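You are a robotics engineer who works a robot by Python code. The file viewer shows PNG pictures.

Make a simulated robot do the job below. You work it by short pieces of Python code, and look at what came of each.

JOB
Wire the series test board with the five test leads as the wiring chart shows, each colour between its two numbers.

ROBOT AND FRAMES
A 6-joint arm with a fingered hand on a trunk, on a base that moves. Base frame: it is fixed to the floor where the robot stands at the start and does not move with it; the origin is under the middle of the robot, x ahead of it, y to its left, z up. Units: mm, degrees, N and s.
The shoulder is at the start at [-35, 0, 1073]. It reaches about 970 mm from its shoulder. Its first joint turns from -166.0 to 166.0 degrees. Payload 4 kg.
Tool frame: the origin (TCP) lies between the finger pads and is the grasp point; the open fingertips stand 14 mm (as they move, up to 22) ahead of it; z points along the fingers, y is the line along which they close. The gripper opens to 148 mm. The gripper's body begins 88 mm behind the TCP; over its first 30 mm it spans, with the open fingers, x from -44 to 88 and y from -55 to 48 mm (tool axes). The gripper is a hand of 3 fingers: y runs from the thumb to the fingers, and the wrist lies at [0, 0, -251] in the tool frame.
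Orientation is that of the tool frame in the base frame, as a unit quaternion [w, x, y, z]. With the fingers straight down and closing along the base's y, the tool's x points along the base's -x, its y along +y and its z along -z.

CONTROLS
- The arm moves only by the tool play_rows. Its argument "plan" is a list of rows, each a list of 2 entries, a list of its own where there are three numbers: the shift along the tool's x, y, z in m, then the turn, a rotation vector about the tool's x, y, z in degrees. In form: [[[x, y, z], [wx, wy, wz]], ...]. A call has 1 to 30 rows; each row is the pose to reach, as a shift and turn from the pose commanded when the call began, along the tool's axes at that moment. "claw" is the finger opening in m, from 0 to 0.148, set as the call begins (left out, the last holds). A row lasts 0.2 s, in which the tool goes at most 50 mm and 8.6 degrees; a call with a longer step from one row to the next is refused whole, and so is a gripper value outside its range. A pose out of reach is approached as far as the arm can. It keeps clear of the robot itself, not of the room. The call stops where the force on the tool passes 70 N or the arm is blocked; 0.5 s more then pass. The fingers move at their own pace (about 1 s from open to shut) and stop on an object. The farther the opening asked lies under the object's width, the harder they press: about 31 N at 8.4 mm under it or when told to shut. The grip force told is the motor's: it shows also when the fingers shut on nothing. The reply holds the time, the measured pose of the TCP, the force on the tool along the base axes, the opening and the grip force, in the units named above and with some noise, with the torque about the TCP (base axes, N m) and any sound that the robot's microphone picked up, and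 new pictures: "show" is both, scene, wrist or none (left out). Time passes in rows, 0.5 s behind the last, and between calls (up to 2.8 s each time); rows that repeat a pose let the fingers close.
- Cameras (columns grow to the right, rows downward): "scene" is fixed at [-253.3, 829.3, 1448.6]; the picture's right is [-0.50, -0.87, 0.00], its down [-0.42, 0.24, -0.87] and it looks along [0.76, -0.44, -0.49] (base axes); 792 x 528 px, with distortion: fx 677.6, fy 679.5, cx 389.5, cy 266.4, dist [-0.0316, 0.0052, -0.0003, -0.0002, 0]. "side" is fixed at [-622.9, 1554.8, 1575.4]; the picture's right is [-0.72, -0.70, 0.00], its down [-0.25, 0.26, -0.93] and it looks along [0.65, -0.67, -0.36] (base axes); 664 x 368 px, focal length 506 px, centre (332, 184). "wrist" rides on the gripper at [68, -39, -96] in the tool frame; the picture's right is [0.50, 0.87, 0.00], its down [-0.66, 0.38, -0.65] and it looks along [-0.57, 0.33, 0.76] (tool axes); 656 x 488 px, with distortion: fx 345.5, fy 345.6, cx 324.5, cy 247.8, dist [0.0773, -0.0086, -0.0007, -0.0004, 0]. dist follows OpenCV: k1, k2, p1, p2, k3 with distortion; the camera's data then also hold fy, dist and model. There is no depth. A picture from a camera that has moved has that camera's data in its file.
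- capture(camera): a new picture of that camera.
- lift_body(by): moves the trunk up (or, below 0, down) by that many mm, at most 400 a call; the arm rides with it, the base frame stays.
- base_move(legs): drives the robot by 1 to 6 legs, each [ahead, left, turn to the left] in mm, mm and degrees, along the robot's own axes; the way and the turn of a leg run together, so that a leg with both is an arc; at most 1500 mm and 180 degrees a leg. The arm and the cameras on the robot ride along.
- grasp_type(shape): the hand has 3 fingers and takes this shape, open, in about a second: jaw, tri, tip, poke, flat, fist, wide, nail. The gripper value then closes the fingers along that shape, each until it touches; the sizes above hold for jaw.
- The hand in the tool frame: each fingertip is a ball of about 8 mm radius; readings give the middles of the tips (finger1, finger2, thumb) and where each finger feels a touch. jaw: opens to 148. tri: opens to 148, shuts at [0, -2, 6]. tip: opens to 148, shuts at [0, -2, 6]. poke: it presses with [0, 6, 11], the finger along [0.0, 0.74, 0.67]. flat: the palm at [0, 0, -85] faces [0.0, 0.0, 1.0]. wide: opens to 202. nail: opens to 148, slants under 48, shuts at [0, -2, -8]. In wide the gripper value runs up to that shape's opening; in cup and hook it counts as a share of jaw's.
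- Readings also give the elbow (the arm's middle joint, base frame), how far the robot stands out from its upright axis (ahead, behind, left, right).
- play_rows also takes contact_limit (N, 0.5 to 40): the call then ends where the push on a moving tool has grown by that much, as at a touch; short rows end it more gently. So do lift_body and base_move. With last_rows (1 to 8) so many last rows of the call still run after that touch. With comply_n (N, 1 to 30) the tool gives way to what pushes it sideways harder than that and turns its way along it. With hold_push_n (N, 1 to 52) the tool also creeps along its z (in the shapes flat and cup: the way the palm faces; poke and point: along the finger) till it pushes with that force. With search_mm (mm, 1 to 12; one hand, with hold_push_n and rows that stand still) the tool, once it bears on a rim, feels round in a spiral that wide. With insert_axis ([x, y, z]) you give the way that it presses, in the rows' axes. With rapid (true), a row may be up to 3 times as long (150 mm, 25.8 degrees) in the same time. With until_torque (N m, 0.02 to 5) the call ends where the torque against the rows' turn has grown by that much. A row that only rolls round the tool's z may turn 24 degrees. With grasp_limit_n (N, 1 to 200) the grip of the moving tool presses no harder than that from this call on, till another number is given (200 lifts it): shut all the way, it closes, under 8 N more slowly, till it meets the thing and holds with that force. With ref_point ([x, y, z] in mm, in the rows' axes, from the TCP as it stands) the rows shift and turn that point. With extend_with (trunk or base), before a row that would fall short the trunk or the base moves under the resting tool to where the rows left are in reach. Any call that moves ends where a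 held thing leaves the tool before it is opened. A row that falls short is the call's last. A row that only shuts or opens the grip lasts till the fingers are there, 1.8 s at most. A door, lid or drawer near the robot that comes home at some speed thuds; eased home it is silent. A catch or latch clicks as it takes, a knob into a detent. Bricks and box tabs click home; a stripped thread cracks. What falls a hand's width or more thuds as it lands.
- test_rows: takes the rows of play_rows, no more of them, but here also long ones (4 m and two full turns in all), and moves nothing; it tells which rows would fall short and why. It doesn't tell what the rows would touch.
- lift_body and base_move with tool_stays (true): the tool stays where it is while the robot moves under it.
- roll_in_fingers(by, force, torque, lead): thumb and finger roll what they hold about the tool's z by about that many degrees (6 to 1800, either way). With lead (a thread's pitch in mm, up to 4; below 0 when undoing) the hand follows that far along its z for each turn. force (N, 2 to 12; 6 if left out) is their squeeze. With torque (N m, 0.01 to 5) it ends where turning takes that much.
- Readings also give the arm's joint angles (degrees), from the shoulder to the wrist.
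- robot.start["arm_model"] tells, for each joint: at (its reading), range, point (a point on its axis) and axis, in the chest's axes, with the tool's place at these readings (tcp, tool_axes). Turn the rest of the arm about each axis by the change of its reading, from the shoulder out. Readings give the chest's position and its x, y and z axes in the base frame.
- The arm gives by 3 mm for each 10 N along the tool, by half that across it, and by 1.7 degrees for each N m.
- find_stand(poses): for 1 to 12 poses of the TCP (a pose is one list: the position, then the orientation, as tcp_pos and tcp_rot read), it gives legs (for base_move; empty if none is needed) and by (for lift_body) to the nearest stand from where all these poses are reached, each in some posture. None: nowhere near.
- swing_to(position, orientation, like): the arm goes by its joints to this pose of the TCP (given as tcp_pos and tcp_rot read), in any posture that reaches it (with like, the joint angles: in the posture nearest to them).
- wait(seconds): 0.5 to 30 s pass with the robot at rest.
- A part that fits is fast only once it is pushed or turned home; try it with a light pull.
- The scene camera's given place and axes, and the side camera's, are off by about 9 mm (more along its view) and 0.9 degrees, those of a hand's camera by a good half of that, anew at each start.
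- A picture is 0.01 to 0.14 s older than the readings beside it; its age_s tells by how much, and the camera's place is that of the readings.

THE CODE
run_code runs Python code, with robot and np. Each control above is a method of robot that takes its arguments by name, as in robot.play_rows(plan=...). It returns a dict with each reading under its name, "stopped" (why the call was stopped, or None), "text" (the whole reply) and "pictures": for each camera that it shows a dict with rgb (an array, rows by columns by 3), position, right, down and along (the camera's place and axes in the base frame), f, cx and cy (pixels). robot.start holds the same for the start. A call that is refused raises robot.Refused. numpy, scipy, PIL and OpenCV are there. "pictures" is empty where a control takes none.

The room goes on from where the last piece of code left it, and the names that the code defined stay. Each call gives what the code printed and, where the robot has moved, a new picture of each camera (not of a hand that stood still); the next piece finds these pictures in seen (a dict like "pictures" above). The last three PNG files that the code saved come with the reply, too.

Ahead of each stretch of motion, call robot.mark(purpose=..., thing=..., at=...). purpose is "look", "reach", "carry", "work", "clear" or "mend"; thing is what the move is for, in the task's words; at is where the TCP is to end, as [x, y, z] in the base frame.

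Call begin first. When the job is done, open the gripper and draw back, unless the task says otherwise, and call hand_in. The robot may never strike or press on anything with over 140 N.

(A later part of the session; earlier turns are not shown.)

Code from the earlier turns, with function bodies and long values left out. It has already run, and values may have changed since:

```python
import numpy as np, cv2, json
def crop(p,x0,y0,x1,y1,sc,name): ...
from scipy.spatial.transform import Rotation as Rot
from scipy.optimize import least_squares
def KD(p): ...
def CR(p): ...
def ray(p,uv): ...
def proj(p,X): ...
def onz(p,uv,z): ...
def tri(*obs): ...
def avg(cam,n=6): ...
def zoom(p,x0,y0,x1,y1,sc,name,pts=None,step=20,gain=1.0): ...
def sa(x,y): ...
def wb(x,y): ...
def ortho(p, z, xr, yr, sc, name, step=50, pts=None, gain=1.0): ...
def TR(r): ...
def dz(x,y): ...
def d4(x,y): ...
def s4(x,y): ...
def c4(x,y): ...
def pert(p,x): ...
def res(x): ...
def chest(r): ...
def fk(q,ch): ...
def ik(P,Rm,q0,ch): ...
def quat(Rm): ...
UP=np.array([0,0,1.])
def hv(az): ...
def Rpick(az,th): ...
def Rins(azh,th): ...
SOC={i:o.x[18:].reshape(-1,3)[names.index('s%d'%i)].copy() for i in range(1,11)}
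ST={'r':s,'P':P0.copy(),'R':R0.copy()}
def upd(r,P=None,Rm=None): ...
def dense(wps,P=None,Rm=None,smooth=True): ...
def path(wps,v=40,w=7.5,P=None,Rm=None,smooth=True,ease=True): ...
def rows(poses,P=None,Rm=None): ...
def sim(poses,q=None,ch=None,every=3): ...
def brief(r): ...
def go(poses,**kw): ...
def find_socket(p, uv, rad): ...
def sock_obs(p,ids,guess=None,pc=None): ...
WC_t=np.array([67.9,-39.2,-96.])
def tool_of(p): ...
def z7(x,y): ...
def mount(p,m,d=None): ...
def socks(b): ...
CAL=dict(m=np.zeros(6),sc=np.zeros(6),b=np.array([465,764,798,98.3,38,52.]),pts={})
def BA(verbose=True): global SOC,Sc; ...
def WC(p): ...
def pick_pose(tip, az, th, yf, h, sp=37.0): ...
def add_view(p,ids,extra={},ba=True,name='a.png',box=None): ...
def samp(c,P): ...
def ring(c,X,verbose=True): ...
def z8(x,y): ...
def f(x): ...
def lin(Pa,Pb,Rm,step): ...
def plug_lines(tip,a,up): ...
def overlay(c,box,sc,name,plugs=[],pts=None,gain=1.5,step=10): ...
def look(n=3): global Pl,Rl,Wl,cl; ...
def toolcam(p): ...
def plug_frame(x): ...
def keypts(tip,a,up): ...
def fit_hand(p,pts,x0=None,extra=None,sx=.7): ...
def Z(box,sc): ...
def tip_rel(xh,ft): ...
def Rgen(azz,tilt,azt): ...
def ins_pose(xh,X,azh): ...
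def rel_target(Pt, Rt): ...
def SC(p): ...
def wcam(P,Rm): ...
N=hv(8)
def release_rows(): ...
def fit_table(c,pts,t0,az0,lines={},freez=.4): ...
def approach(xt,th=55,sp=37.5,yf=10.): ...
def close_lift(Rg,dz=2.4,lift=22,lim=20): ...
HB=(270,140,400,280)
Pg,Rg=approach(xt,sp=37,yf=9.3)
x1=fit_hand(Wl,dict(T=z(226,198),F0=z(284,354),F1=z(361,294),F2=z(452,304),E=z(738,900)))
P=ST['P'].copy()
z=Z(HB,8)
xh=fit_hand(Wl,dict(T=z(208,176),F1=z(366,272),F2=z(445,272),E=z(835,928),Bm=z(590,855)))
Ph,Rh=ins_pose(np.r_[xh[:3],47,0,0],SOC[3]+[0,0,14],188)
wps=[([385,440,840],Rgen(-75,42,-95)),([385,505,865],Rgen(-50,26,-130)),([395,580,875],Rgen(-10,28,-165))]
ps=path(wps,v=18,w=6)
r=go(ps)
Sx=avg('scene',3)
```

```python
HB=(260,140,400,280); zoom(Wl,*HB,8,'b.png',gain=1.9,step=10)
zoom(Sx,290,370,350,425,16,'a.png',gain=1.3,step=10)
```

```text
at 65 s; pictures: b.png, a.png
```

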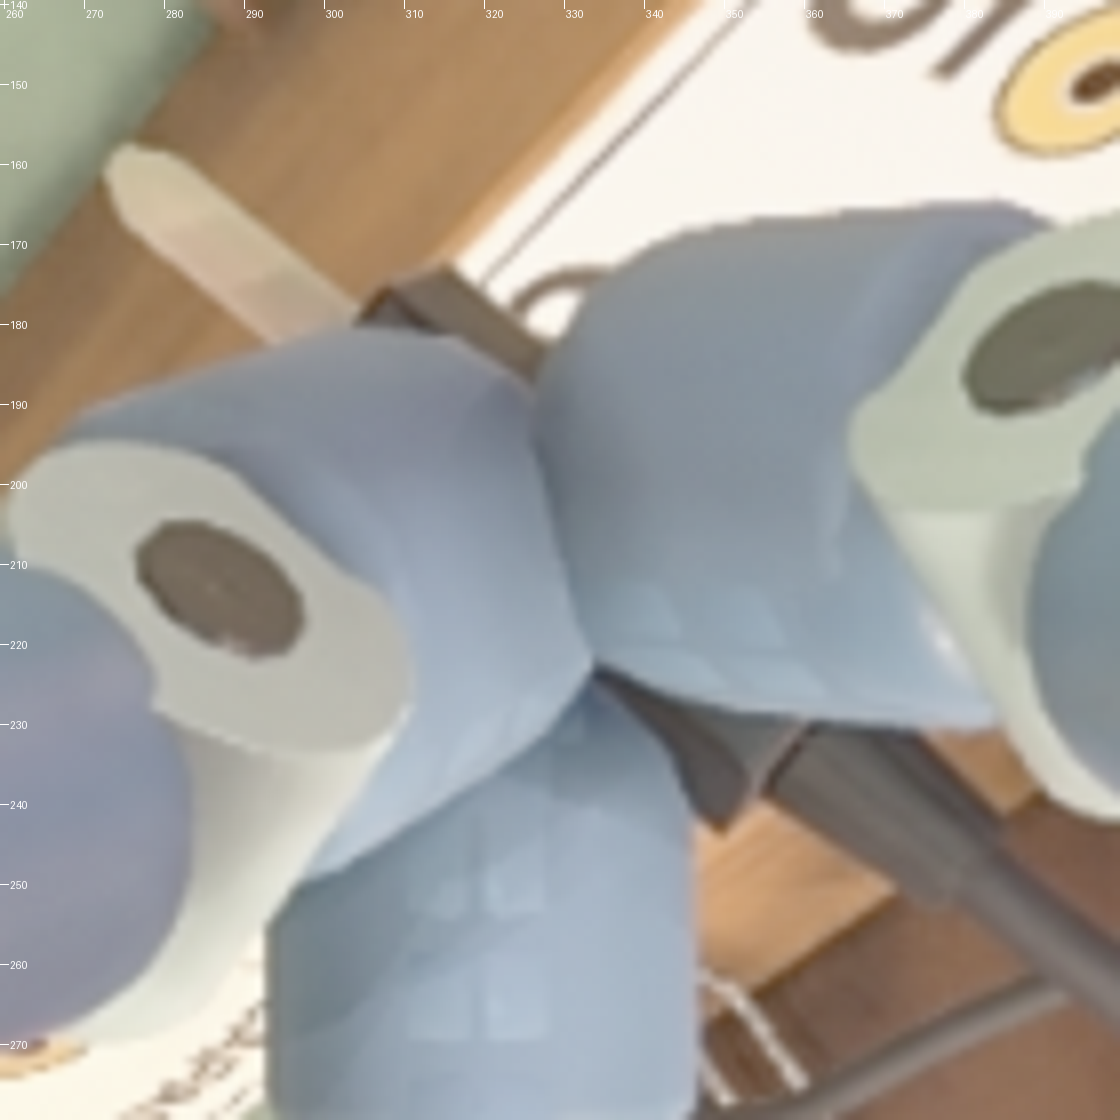

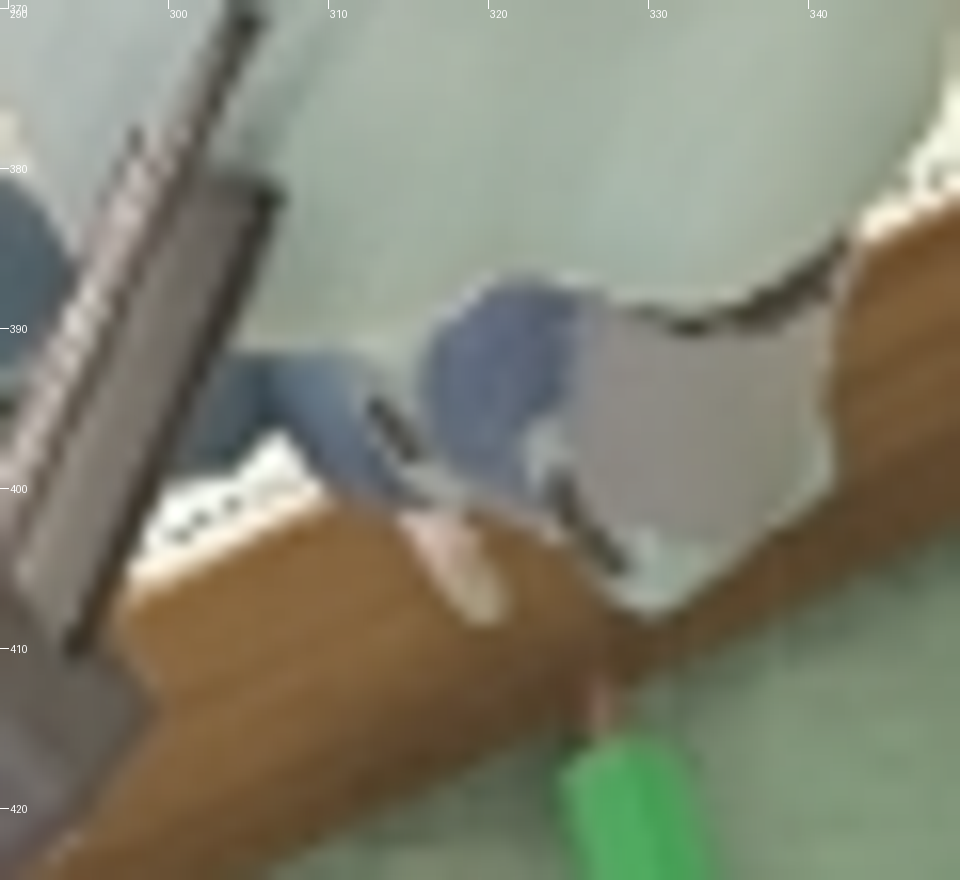

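```python
z=Z(HB,8)
xh=fit_hand(Wl,dict(T=z(143,178),F1=z(383,289),F2=z(448,262),E=z(975,870),B0=z(750,783),Bm=z(722,832)),x0=np.array([0,9,8,35,0,0.]))
tip_rel(xh,r['fingertips'])
tip,a,up=plug_frame(xh); print(proj(SC(Sx),Pl+Rl@(tip-1.8*a)),Z((290,370),16)(480,598), Rl@a)
```

```text
x [ 0.19  9.61  9.88 30.71  1.12 -3.18] sd [0.38 0.28 0.65 1.05 0.63 1.85] tip [ -0.52 -21.34  28.26] res [-0.4 -0.1  0.2  1.   0.7 -0.2  0.1 -0.1  0.1 -0.5 -0.8  0.1  0.7  0.4 -0.4]
behind tip 35.3 lat -9.6 up 5.3 dist 11.0
behind tip 33.5 lat 9.8 up 7.6 dist 12.4
behind tip 26.9 lat -0.1 up 11.2 dist 11.2
[319.62 406.89] [319.5  406.88] [-0.5  -0.3  -0.81]
at 65 s; pictures: none, as the robot has not moved
```

```python
ST['P'],ST['R']=Pl.copy(),Rl
Ph,Rh=ins_pose(np.r_[xh[:3],xh[3],0,0],SOC[3]+[0,0,13],188)
# keep the lean a little smaller; the socket will set the plug upright
Rh=Rot.from_rotvec(np.radians(5)*hv(98)).as_matrix()@Rh; Ph=SOC[3]+[0,0,13]-Rh@plug_frame(xh)[0]
print(Ph,Rh[:,2])
ps=path([([435,640,868],Rgen(3,42,-172)),(Ph,Rh)],v=18,w=5); out=sim(ps,every=2); print(robot.test_rows(plan=rows(ps))['text'])
r=go(ps)
ft=look(); HB=(250,110,400,280); overlay(toolcam(Wl),HB,7,'b.png',[plug_frame(xh)],gain=1.7)
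```

```text
[465.08 675.98 847.89] [ 0.8   0.11 -0.58]
0 [399. 585. 873.] [-57.  18.  97. -48.  54.  69.] dq2 el [ 130.  326. 1241.] wr [ 278.  603. 1092.] 
2 [415. 610. 871.] [-58.  20.  97. -56.  51.  79.] dq6 el [ 133.  338. 1234.] wr [ 273.  615. 1077.] 
4 [434. 638. 867.] [-59.  23.  96. -67.  48.  93.] dq7 el [ 138.  355. 1223.] wr [ 268.  630. 1055.] 
6 [454. 663. 855.] [-59.  27.  96. -83.  46. 108.] dq8 el [ 146.  375. 1207.] wr [ 264.  641. 1017.] 
8 [465. 676. 848.] [-59.  30.  96. -91.  47. 116.] dq3 el [ 152.  387. 1196.] wr [264. 648. 994.] 
every row is in reach
fingertips at the last pose, as now bent (base frame): [[472.0, 685.0, 850.0], [475.0, 665.0, 850.0], [469.0, 674.0, 843.0]]
stopped None | time 66.8 | tcp_pos [466.6, 673.1, 850.5] | tcp_rot [0.299, 0.583, 0.673, 0.345] | ft_force [-0.1, -0.3, 0.4] | wrist_torque [0.0, -0.03, -0.03] | width 1.8 | grip_force 5.0 | fingertips [[9.5, 5.9, 5.3], [-10.1, 4.0, 5.0], [-0.5, -3.9, 4.9]] | joint angles [-59.2, 29.5, 0.0, 96.0, -91.2, 46.5, 116.0] | joints allow a turn about the tool's z of [50.0, -280.0] | trunk travel left (down, up) [-76.0, 241.0] | robot x, y, heading [0.9, 197.0, -0.4] | chest position [-56.0, 199.1, 929.7]
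tool [464.4  674.17 848.26] cmd [466.6 673.1 850.5] tips [[470.7, 684.7, 850.0], [472.2, 665.1, 848.6], [466.2, 673.9, 842.2]]
at 67 s; pictures: scene, wrist, side, b.png
```

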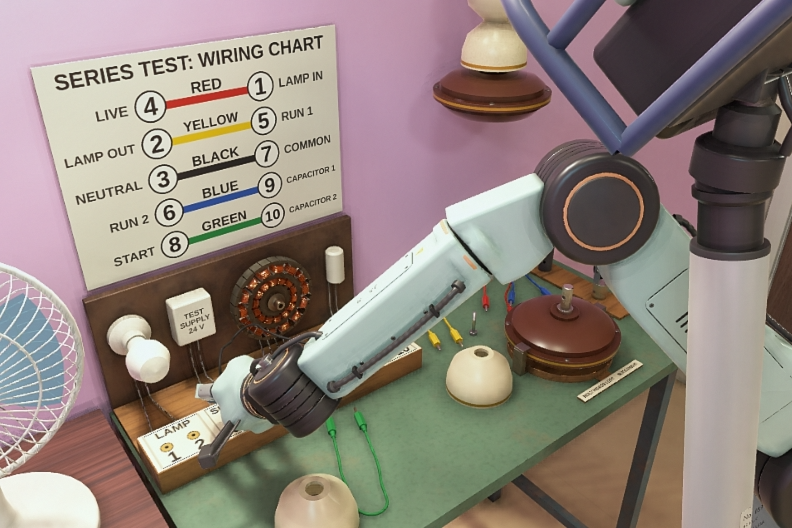

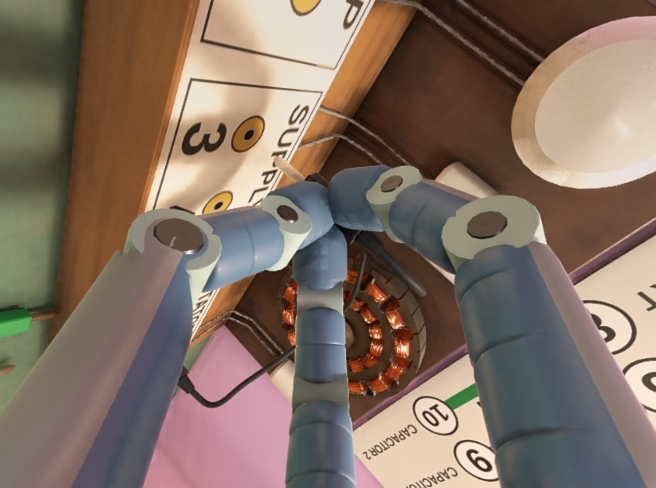

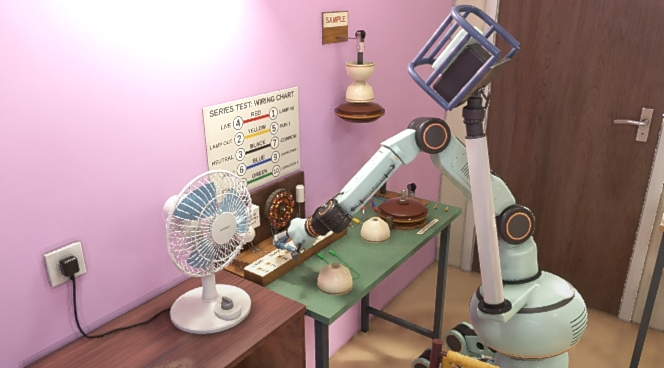

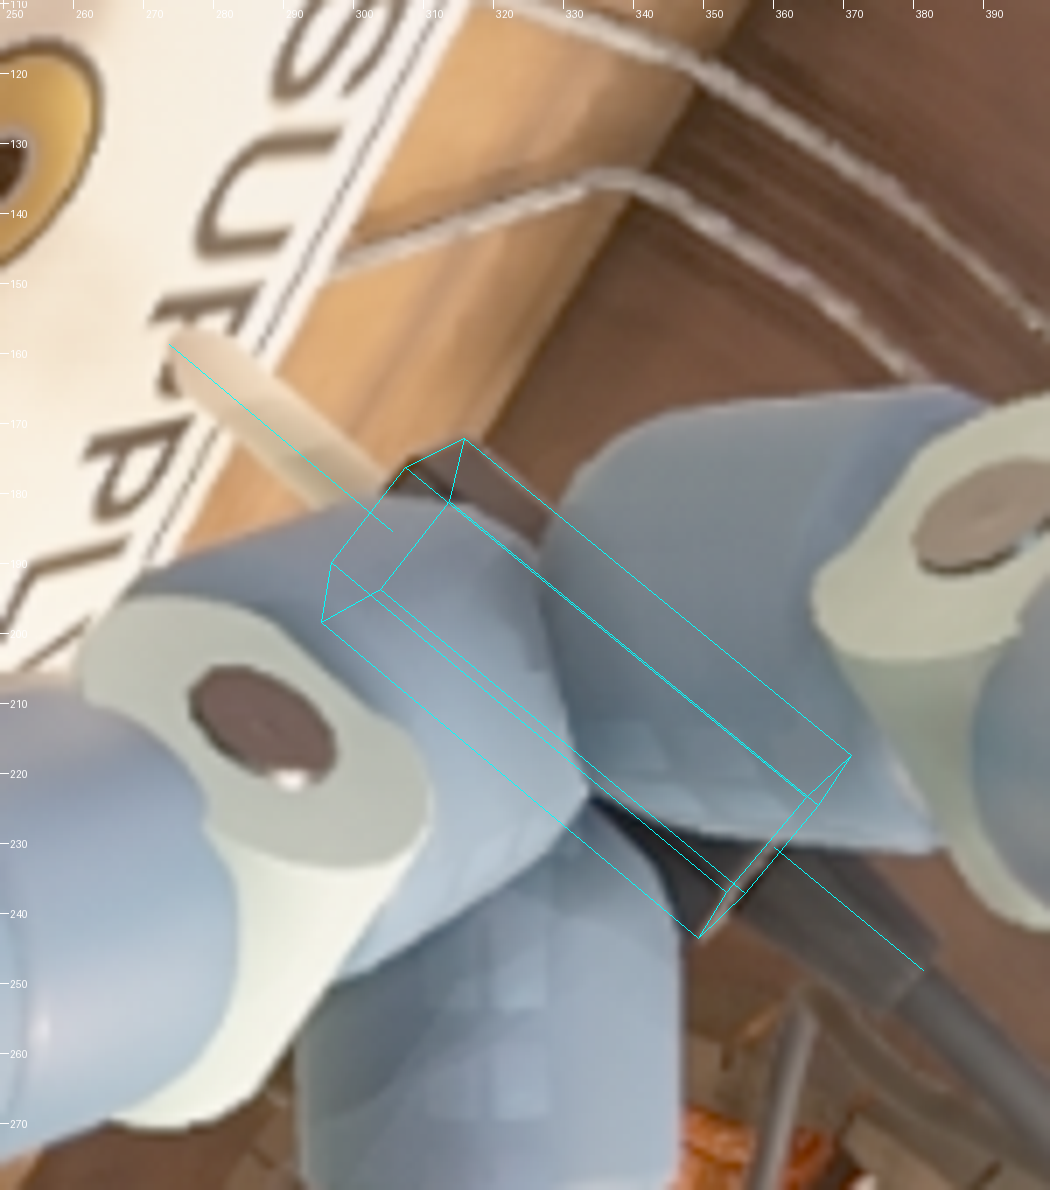

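```python
def ring2(c,X):
    X=np.array(X,float)
    an=np.linspace(0,2*np.pi,72,endpoint=False); D=np.stack([np.cos(an),np.sin(an),0*an],1)
    for it,(lo,hi) in enumerate([(4,15),(5.5,12.5),(6.8,10.8)]):
        t=np.linspace(lo,hi,80); v=samp(c,X+D[:,None,:]*t[None,:,None])[...,2]
        g=np.gradient(cv2.GaussianBlur(v,(9,1),2),axis=1); k=g.argmax(1); gm=g.max(1)
        ok=(gm>.3*np.percentile(gm,85))&(k>1)&(k<78); Q=(X+D*t[k][:,None])[ok]
        if len(Q)<8: return None
        o=least_squares(lambda x:np.r_[np.linalg.norm(Q[:,:2]-x[:2],axis=1)-x[2],(x[2]-8.55)*2],[X[0],X[1],8.55],loss='cauchy',f_scale=.25); X[:2]=o.x[:2]
    inl=np.abs(o.fun[:-1])<.4
    return X,Q[inl],o.x[2]
def localize(ids):
    # true tool pose in the board's frame from the rings' outlines
    c=WC(Wl); E=[]
    for i in ids:
        o=ring2(c,SOC[i])
        if o is None or len(o[1])<18: print('skip',i); continue
        E.append((i,proj(c,o[1]))); print(i,'d',(o[0]-SOC[i])[:2],'r %.2f n %d'%(o[2],len(o[1])),end='; ')
    rays=[(i,np.array([ray(c,q)[1] for q in uv])) for i,uv in E]
    def f(x):
        o=c['position']+x[:3]; Rr=Rot.from_rotvec(np.radians(x[3:6])); r=[]
        for i,d in rays:
            d=Rr.apply(d); Q=o+d*((SOC[i][2]-o[2])/d[:,2])[:,None]; r+=list((np.linalg.norm(Q[:,:2]-SOC[i][:2],axis=1)-x[6])/.4)
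        return np.r_[r,x[:3]/1.3,x[3:6]/.12,(x[6]-8.54)/.04]
    o=least_squares(f,np.r_[np.zeros(6),8.54],loss='soft_l1'); x=o.x; Rr=Rot.from_rotvec(np.radians(x[3:6])).as_matrix()
    Rm=Rr@Rl; P=c['position']+x[:3]-Rm@(WC_t+CAL['m'][:3]); print('\nshift',x,'sd',np.sqrt(np.diag(np.linalg.inv(o.jac.T@o.jac)))[:3]); return P,Rm
z=Z(HB,7)
xh=fit_hand(Wl,dict(T=z(198,355),F1=z(413,457),F2=z(472,438),E=z(912,980),Bm=z(693,937)),x0=xh)
Pl,Rl=localize([2,3,4]); tip,a,up=plug_frame(xh); print('tip',Pl+Rl@tip,'axis',Rl@a,SOC[3])
```

```text
x [-0.14  9.59 10.15 31.02 -0.25  0.61] sd [0.39 0.3  0.67 1.3  0.76 2.44] tip [  0.02 -21.26  28.7 ] res [ 0.3 -0.   0.4  0.3 -0.4 -0.3  0.4 -0.6 -0.7  0.7  0.2 -0.1  0.1]
2 d [-2.61 -1.47] r 8.55 n 24; 3 d [-2.64 -0.9 ] r 8.39 n 72; 4 d [-2.8  -0.46] r 8.54 n 46; 
shift [ 0.95  1.56  1.15 -0.01  0.02  0.02  8.54] sd [0.3  0.28 0.32]
tip [476.16 677.3  815.38] axis [-0.08 -0.01 -1.  ] [475.55 676.92 801.08]
at 67 s; pictures: none, as the robot has not moved
```

```python
def enter(i,depth=6,lim=3):
    tip,a,up=plug_frame(xh); T=Pl+Rl@tip; d=SOC[i]-T; P=ST['P'].copy(); Rm=ST['R']
    Pa=P+d+UP*2.0; n=max(2,int(np.ceil(np.linalg.norm(Pa-P)/3.5)))
    ps=[(P+(Pa-P)*np.array([min(1,1.5*k/n)]*2+[k/n]),Rm) for k in range(1,n+1)]
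    return go(ps+lin(Pa,Pa-UP*(2+depth),Rm,1.0),contact_limit=lim)
ST['P'],ST['R']=Pl.copy(),Rl
robot.mark(purpose='work',thing='black plug into socket 3',at=(Pl-UP*30).tolist())
Rt=Rl
r=enter(3)
ft=look(); overlay(toolcam(Wl),HB,7,'b.png',[plug_frame(xh)],gain=1.7)
```

```text
stopped None | time 69.4 | tcp_pos [465.2, 673.8, 829.8] | tcp_rot [0.299, 0.583, 0.673, 0.345] | ft_force [-0.3, -0.9, 3.0] | wrist_torque [0.02, 0.0, 0.01] | width 1.9 | grip_force 5.7 | fingertips [[9.5, 5.9, 5.3], [-10.7, 5.1, 5.6], [0.3, -2.9, 5.2]] | touch [[5.1, 4.8, 10.0], None, None] | joint angles [-58.7, 31.1, 0.0, 96.7, -93.8, 46.2, 119.4] | joints allow a turn about the tool's z of [50.0, -290.0] | trunk travel left (down, up) [-76.0, 241.0] | robot x, y, heading [0.9, 197.0, -0.4] | chest position [-56.2, 199.0, 929.7]
tool [464.51 673.45 830.66] cmd [464.74 675.37 829.09] tips [[470.8, 684.0, 832.4], [473.5, 663.9, 831.5], [467.0, 674.1, 825.3]]
at 69 s; pictures: scene, wrist, side, b.png
```

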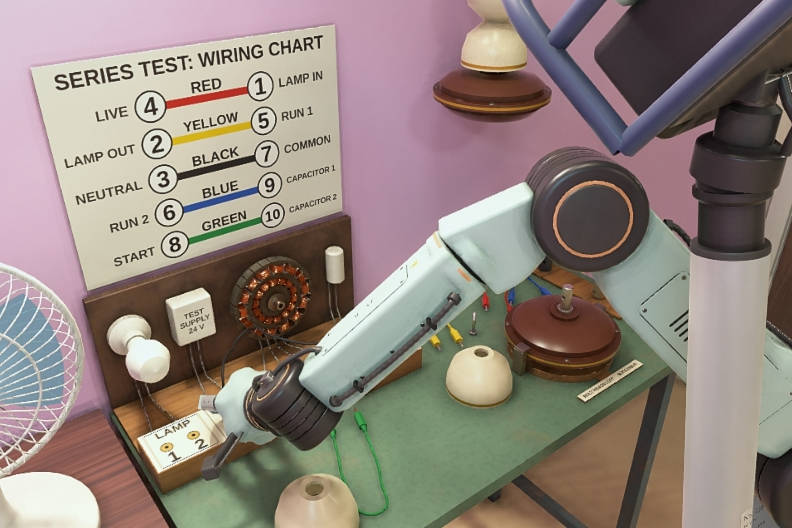

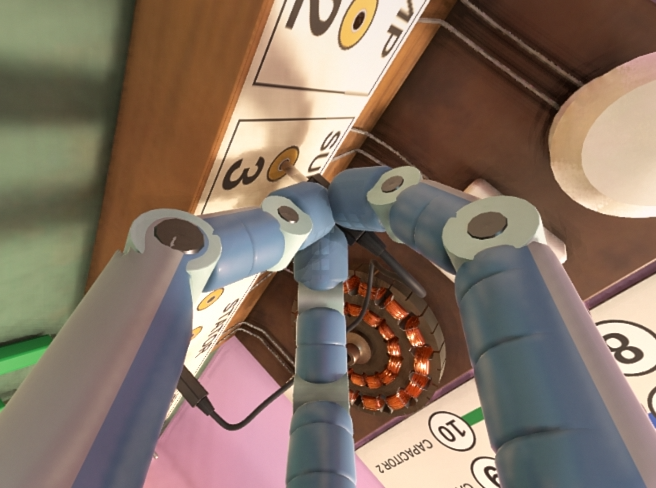

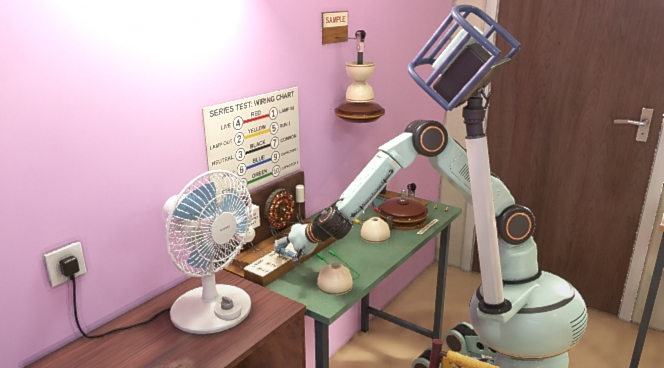

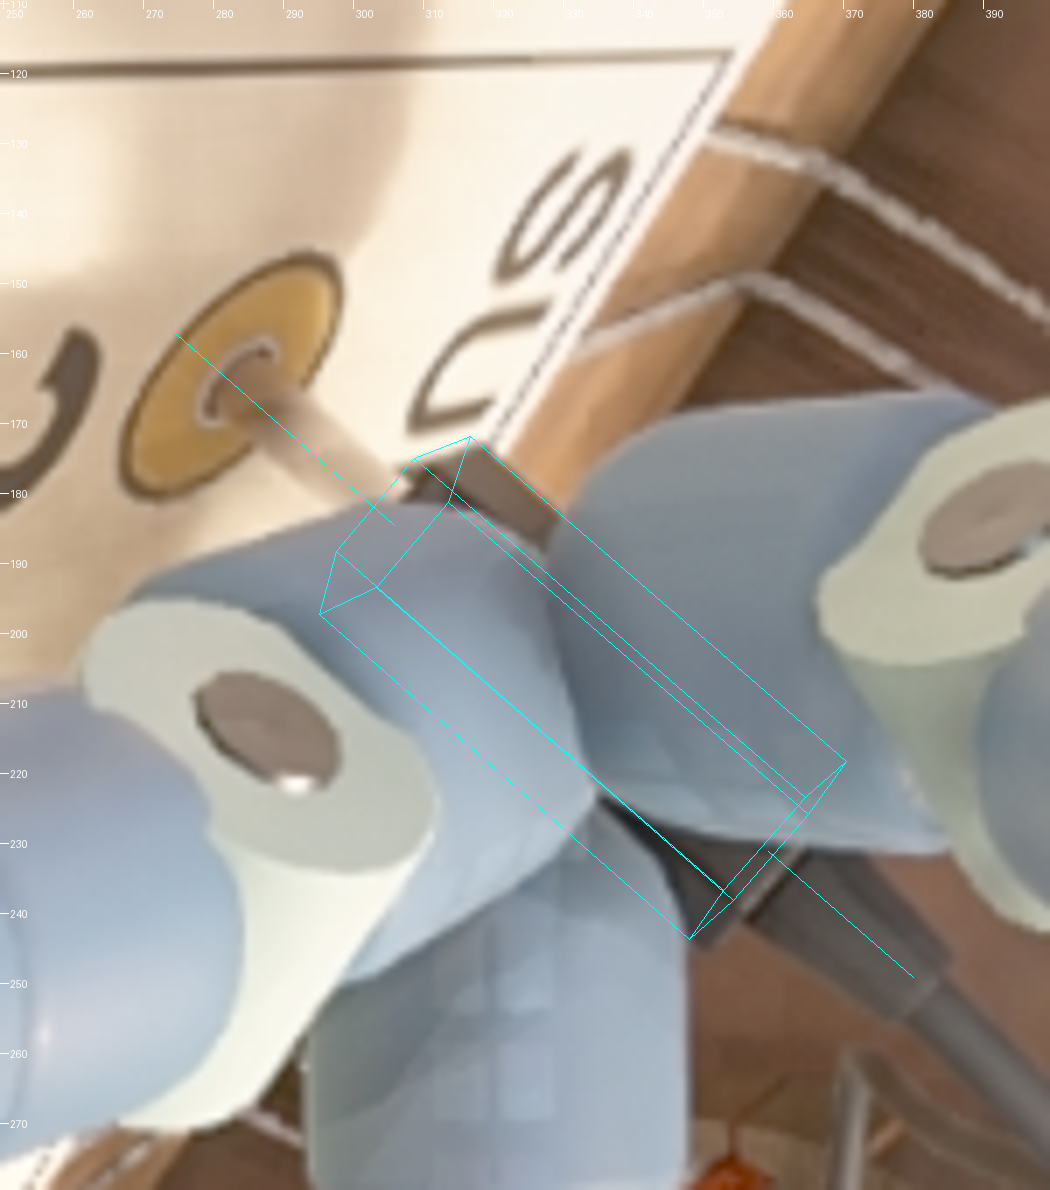

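```python
def upright(deg,shift,n=6):
    P=ST['P'].copy(); Rm=ST['R']; piv=np.array([0,7,8.]); C=P+Rm@piv; ps=[]
    for k in range(1,n+1):
        f=k/n; Rk=Rm@Rot.from_rotvec([np.radians(deg)*f,0,0]).as_matrix(); ps.append((C+np.array(shift)*np.array([min(1,2*f)]*2+[f])-Rk@piv,Rk))
    return ps
ST['R']=Rt
ps=upright(14,-N*2.2-UP*2.5); print(Rt[:,2],ps[-1][1][:,2])
assert ps[-1][1][2,2]<Rt[2,2]
r=go(ps); Rt=ST['R']
ft=look(); overlay(toolcam(Wl),HB,7,'b.png',[plug_frame(xh)],gain=1.7)
```

```text
[ 0.8   0.11 -0.58] [ 0.64  0.09 -0.76]
stopped stopped in row 6: the held thing left the tool; the commanded pose is now the measured one | time 71.1 | tcp_pos [464.5, 673.2, 829.4] | tcp_rot [0.24, 0.611, 0.702, 0.275] | ft_force [0.4, -0.9, 0.1] | wrist_torque [0.04, -0.03, 0.04] | width 1.7 | grip_force 4.7 | fingertips [[9.5, 5.9, 5.3], [-9.9, 3.9, 4.4], [0.3, -2.9, 5.2]] | joint angles [-57.1, 30.3, 0.0, 90.2, -71.2, 42.5, 97.2] | joints allow a turn about the tool's z of [70.0, -270.0] | trunk travel left (down, up) [-76.0, 241.0] | robot x, y, heading [0.9, 197.0, -0.4] | chest position [-56.0, 199.1, 929.7] | stopped in row 6 the held thing left the tool; the commanded pose is now the measured one
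tool [463.15 673.46 830.49] cmd [464.5 673.2 829.4] tips [[469.7, 684.0, 830.6], [470.3, 664.5, 829.9], [464.5, 673.9, 824.7]]
at 71 s; pictures: scene, wrist, side, b.png
```

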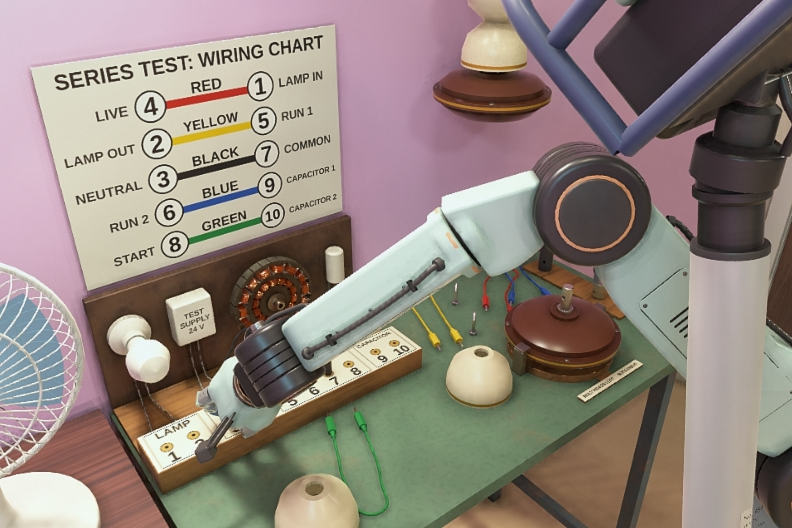

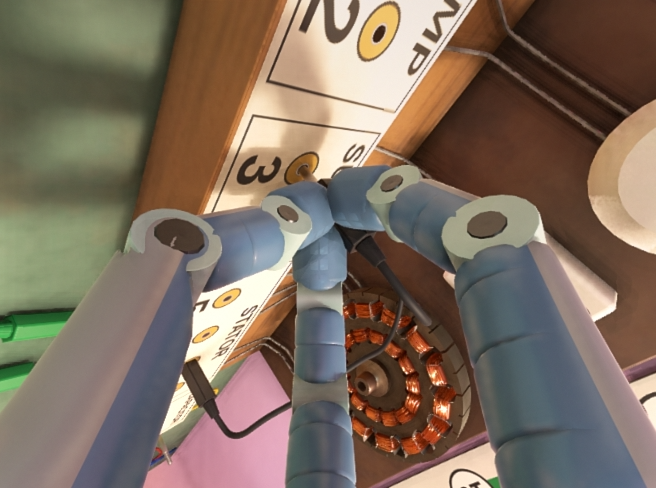

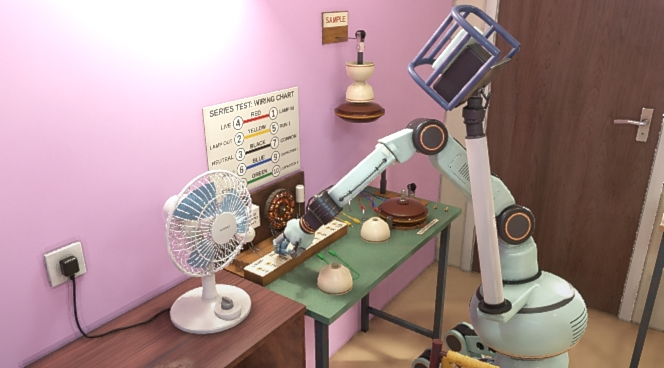

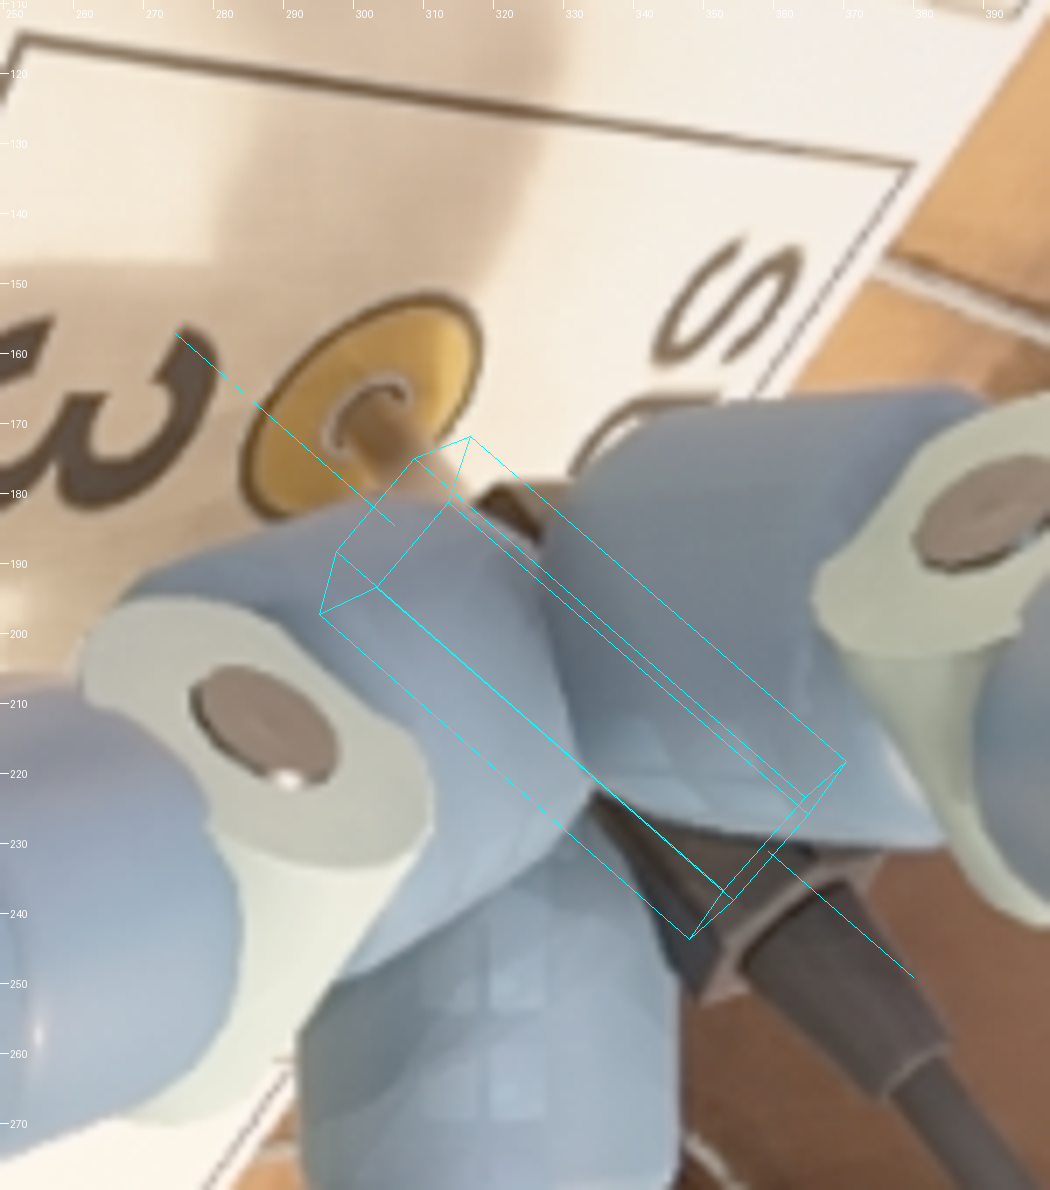

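```python
z=Z(HB,7)
Pl,Rl=localize([2,3,5,6])
def in_socket(i):
    def ex(K):
        A=Pl+Rl@K['T'];B=Pl+Rl@K['E']; X=A+(B-A)*(SOC[i][2]-A[2])/(B-A)[2]; return list((X-SOC[i])[:2]/.4)
    return ex
x1=fit_hand(Wl,dict(F1=z(497,482),E=z(918,1073),B0=z(722,950),Bm=z(703,1003),B1=z(822,856)),extra=in_socket(3),sx=1.5)
tip_rel(x1,r['fingertips']); tip,a,up=plug_frame(x1); print('tip',Pl+Rl@tip,'axis',Rl@a,SOC[3])
overlay(toolcam(Wl),HB,7,'b.png',[plug_frame(x1)],gain=1.7)
```

```text
2 d [ 1.78 -1.24] r 8.58 n 72; 3 d [ 1.88 -1.99] r 8.60 n 55; 5 d [ 2.34 -3.18] r 8.71 n 56; 6 d [ 2.33 -3.72] r 8.65 n 42; 
shift [-0.3   1.39 -0.76  0.01  0.11 -0.04  8.52] sd [0.27 0.17 0.32]
x [ 0.12 11.86  6.2  46.97 -0.89 -1.39] sd [0.49 0.32 0.81 1.36 0.86 1.82] tip [  0.68 -12.71  32.52] res [ 0.8  1.5  0.4 -0.4  0.  -1.5 -0.4 -0.5 -0.7  1.1  0.3 -0.3 -0.2 -0.6  0.4]
behind tip 32.5 lat -9.4 up 4.7 dist 10.6
behind tip 32.0 lat 9.9 up 7.3 dist 12.3
behind tip 26.7 lat -0.3 up 11.5 dist 11.5
tip [475.28 677.15 797.03] axis [-0.01  0.01 -1.  ] [475.55 676.92 801.08]
at 71 s; pictures: b.png
```

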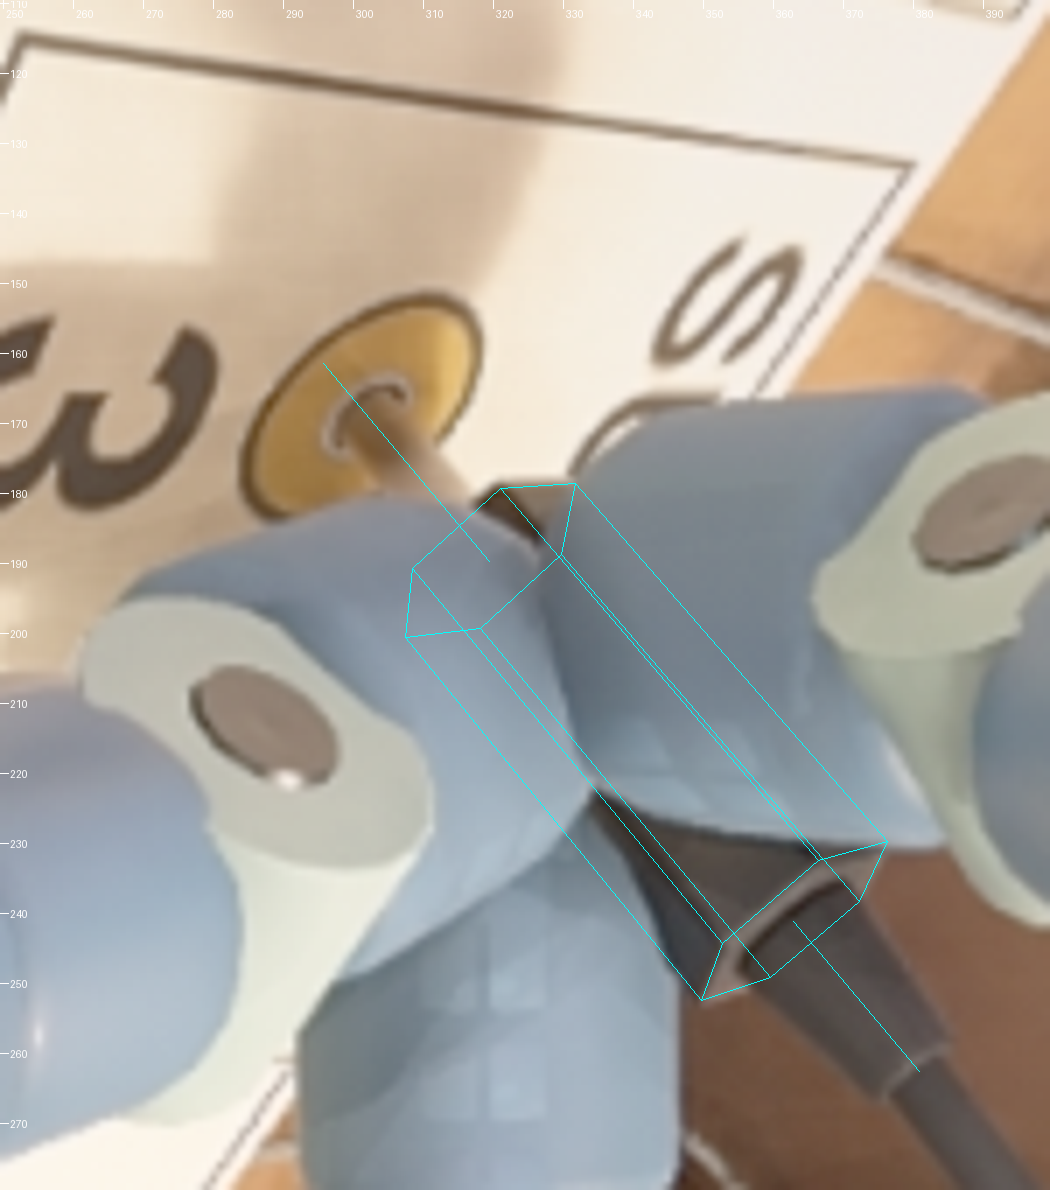

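```python
ST['P'],ST['R']=Pl.copy(),Rl; Rt=Rl; P=Pl.copy()
Pa=P+N*0.7
r=go([(Pa,Rt)]*3+lin(Pa,Pa-UP*8,Rt,1.0),claw=0.0,grasp_limit_n=20,contact_limit=16)
ft=look(); overlay(toolcam(Wl),HB,7,'b.png',[plug_frame(x1)],gain=1.7)
```

```text
stopped None | time 73.8 | tcp_pos [464.2, 673.5, 823.4] | tcp_rot [0.242, 0.61, 0.702, 0.277] | ft_force [0.4, -0.3, 4.3] | wrist_torque [0.04, -0.1, 0.0] | width 1.6 | grip_force 20.3 | fingertips [[9.5, 5.9, 5.3], [-9.9, 3.9, 4.4], [-0.4, -1.2, 2.6]] | touch [[5.2, 6.1, 9.5], [-4.6, 4.4, 8.9], None] | joint angles [-57.0, 30.8, 0.0, 90.5, -72.4, 42.1, 98.6] | joints allow a turn about the tool's z of [70.0, -270.0] | trunk travel left (down, up) [-76.0, 241.0] | robot x, y, heading [0.9, 197.0, -0.4] | chest position [-56.2, 198.9, 929.7]
tool [463.48 672.86 822.38] cmd [463.43 674.89 821.53] tips [[470.0, 683.4, 822.5], [470.7, 663.9, 821.9], [464.4, 672.6, 819.7]]
at 74 s; pictures: scene, wrist, side, b.png
```

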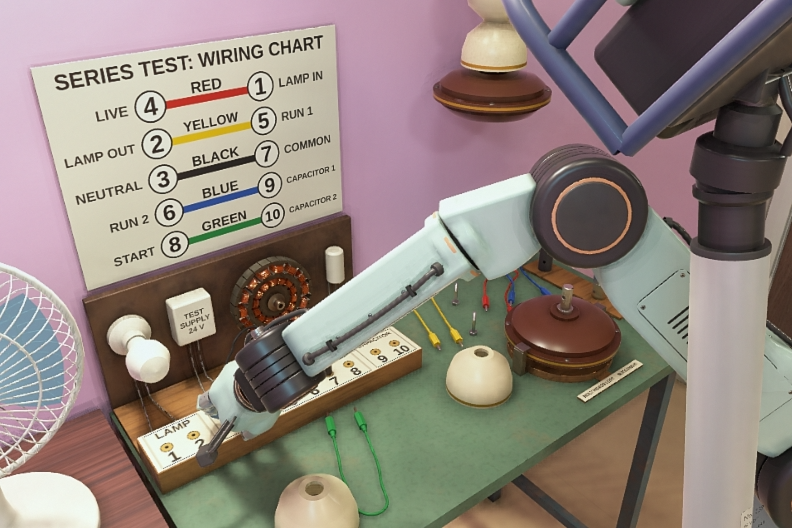

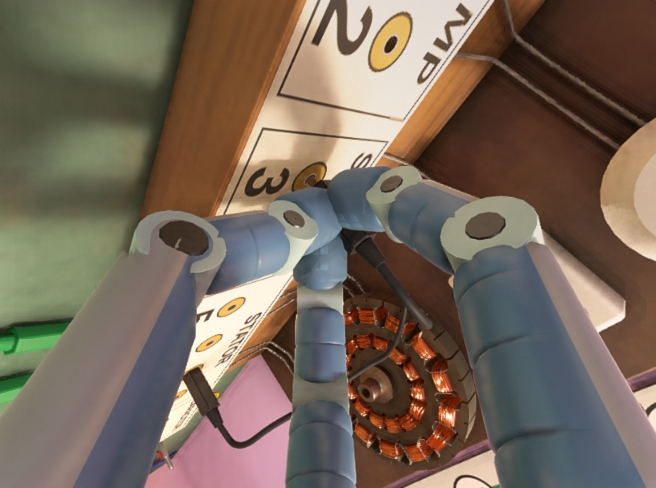

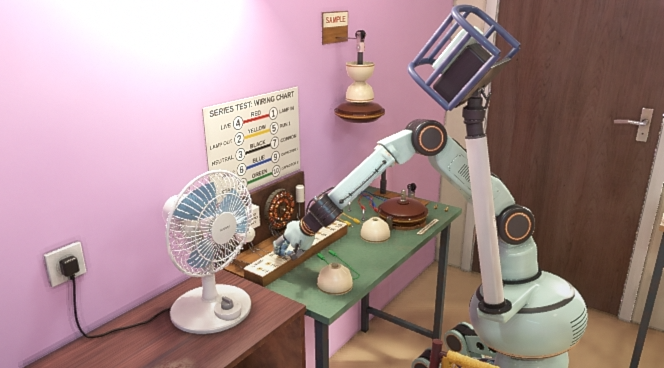

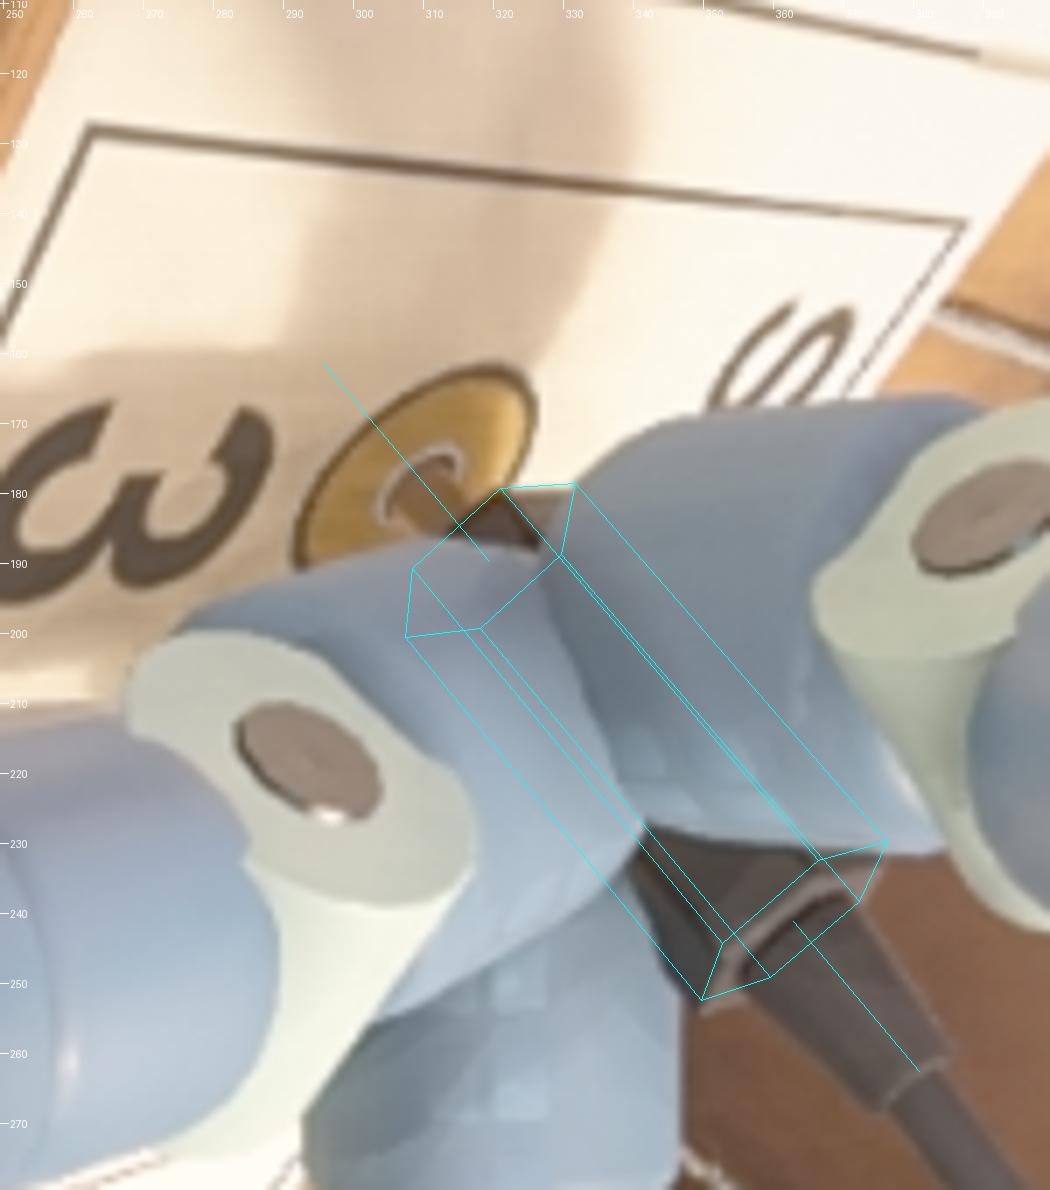

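```python
Pa=ST['P'].copy()
r=go(lin(Pa,Pa-UP*11.5,Rt,1.0),contact_limit=11)
ft=look(); overlay(toolcam(Wl),HB,6,'b.png',[plug_frame(x1)],gain=1.7)
```

```text
stopped None | time 76.6 | tcp_pos [463.2, 673.4, 814.8] | tcp_rot [0.242, 0.609, 0.702, 0.279] | ft_force [-0.6, 0.9, 9.5] | wrist_torque [-0.02, -0.19, 0.01] | width 1.3 | grip_force 20.0 | fingertips [[8.5, 5.4, 5.4], [-9.2, 4.6, 5.6], [0.2, -0.6, 3.9]] | touch [[4.7, 6.0, 8.6], None, None] | joint angles [-56.8, 31.5, 0.0, 91.0, -74.0, 41.6, 100.4] | joints allow a turn about the tool's z of [70.0, -270.0] | trunk travel left (down, up) [-76.0, 241.0] | robot x, y, heading [0.9, 197.0, -0.4] | chest position [-56.6, 198.7, 929.7] | heard snap
tool [463.8  672.52 815.9 ] cmd [463.2 673.4 814.8] tips [[470.2, 682.0, 815.7], [472.2, 664.4, 815.0], [466.0, 673.0, 812.6]]
at 77 s; pictures: scene, wrist, side, b.png
```

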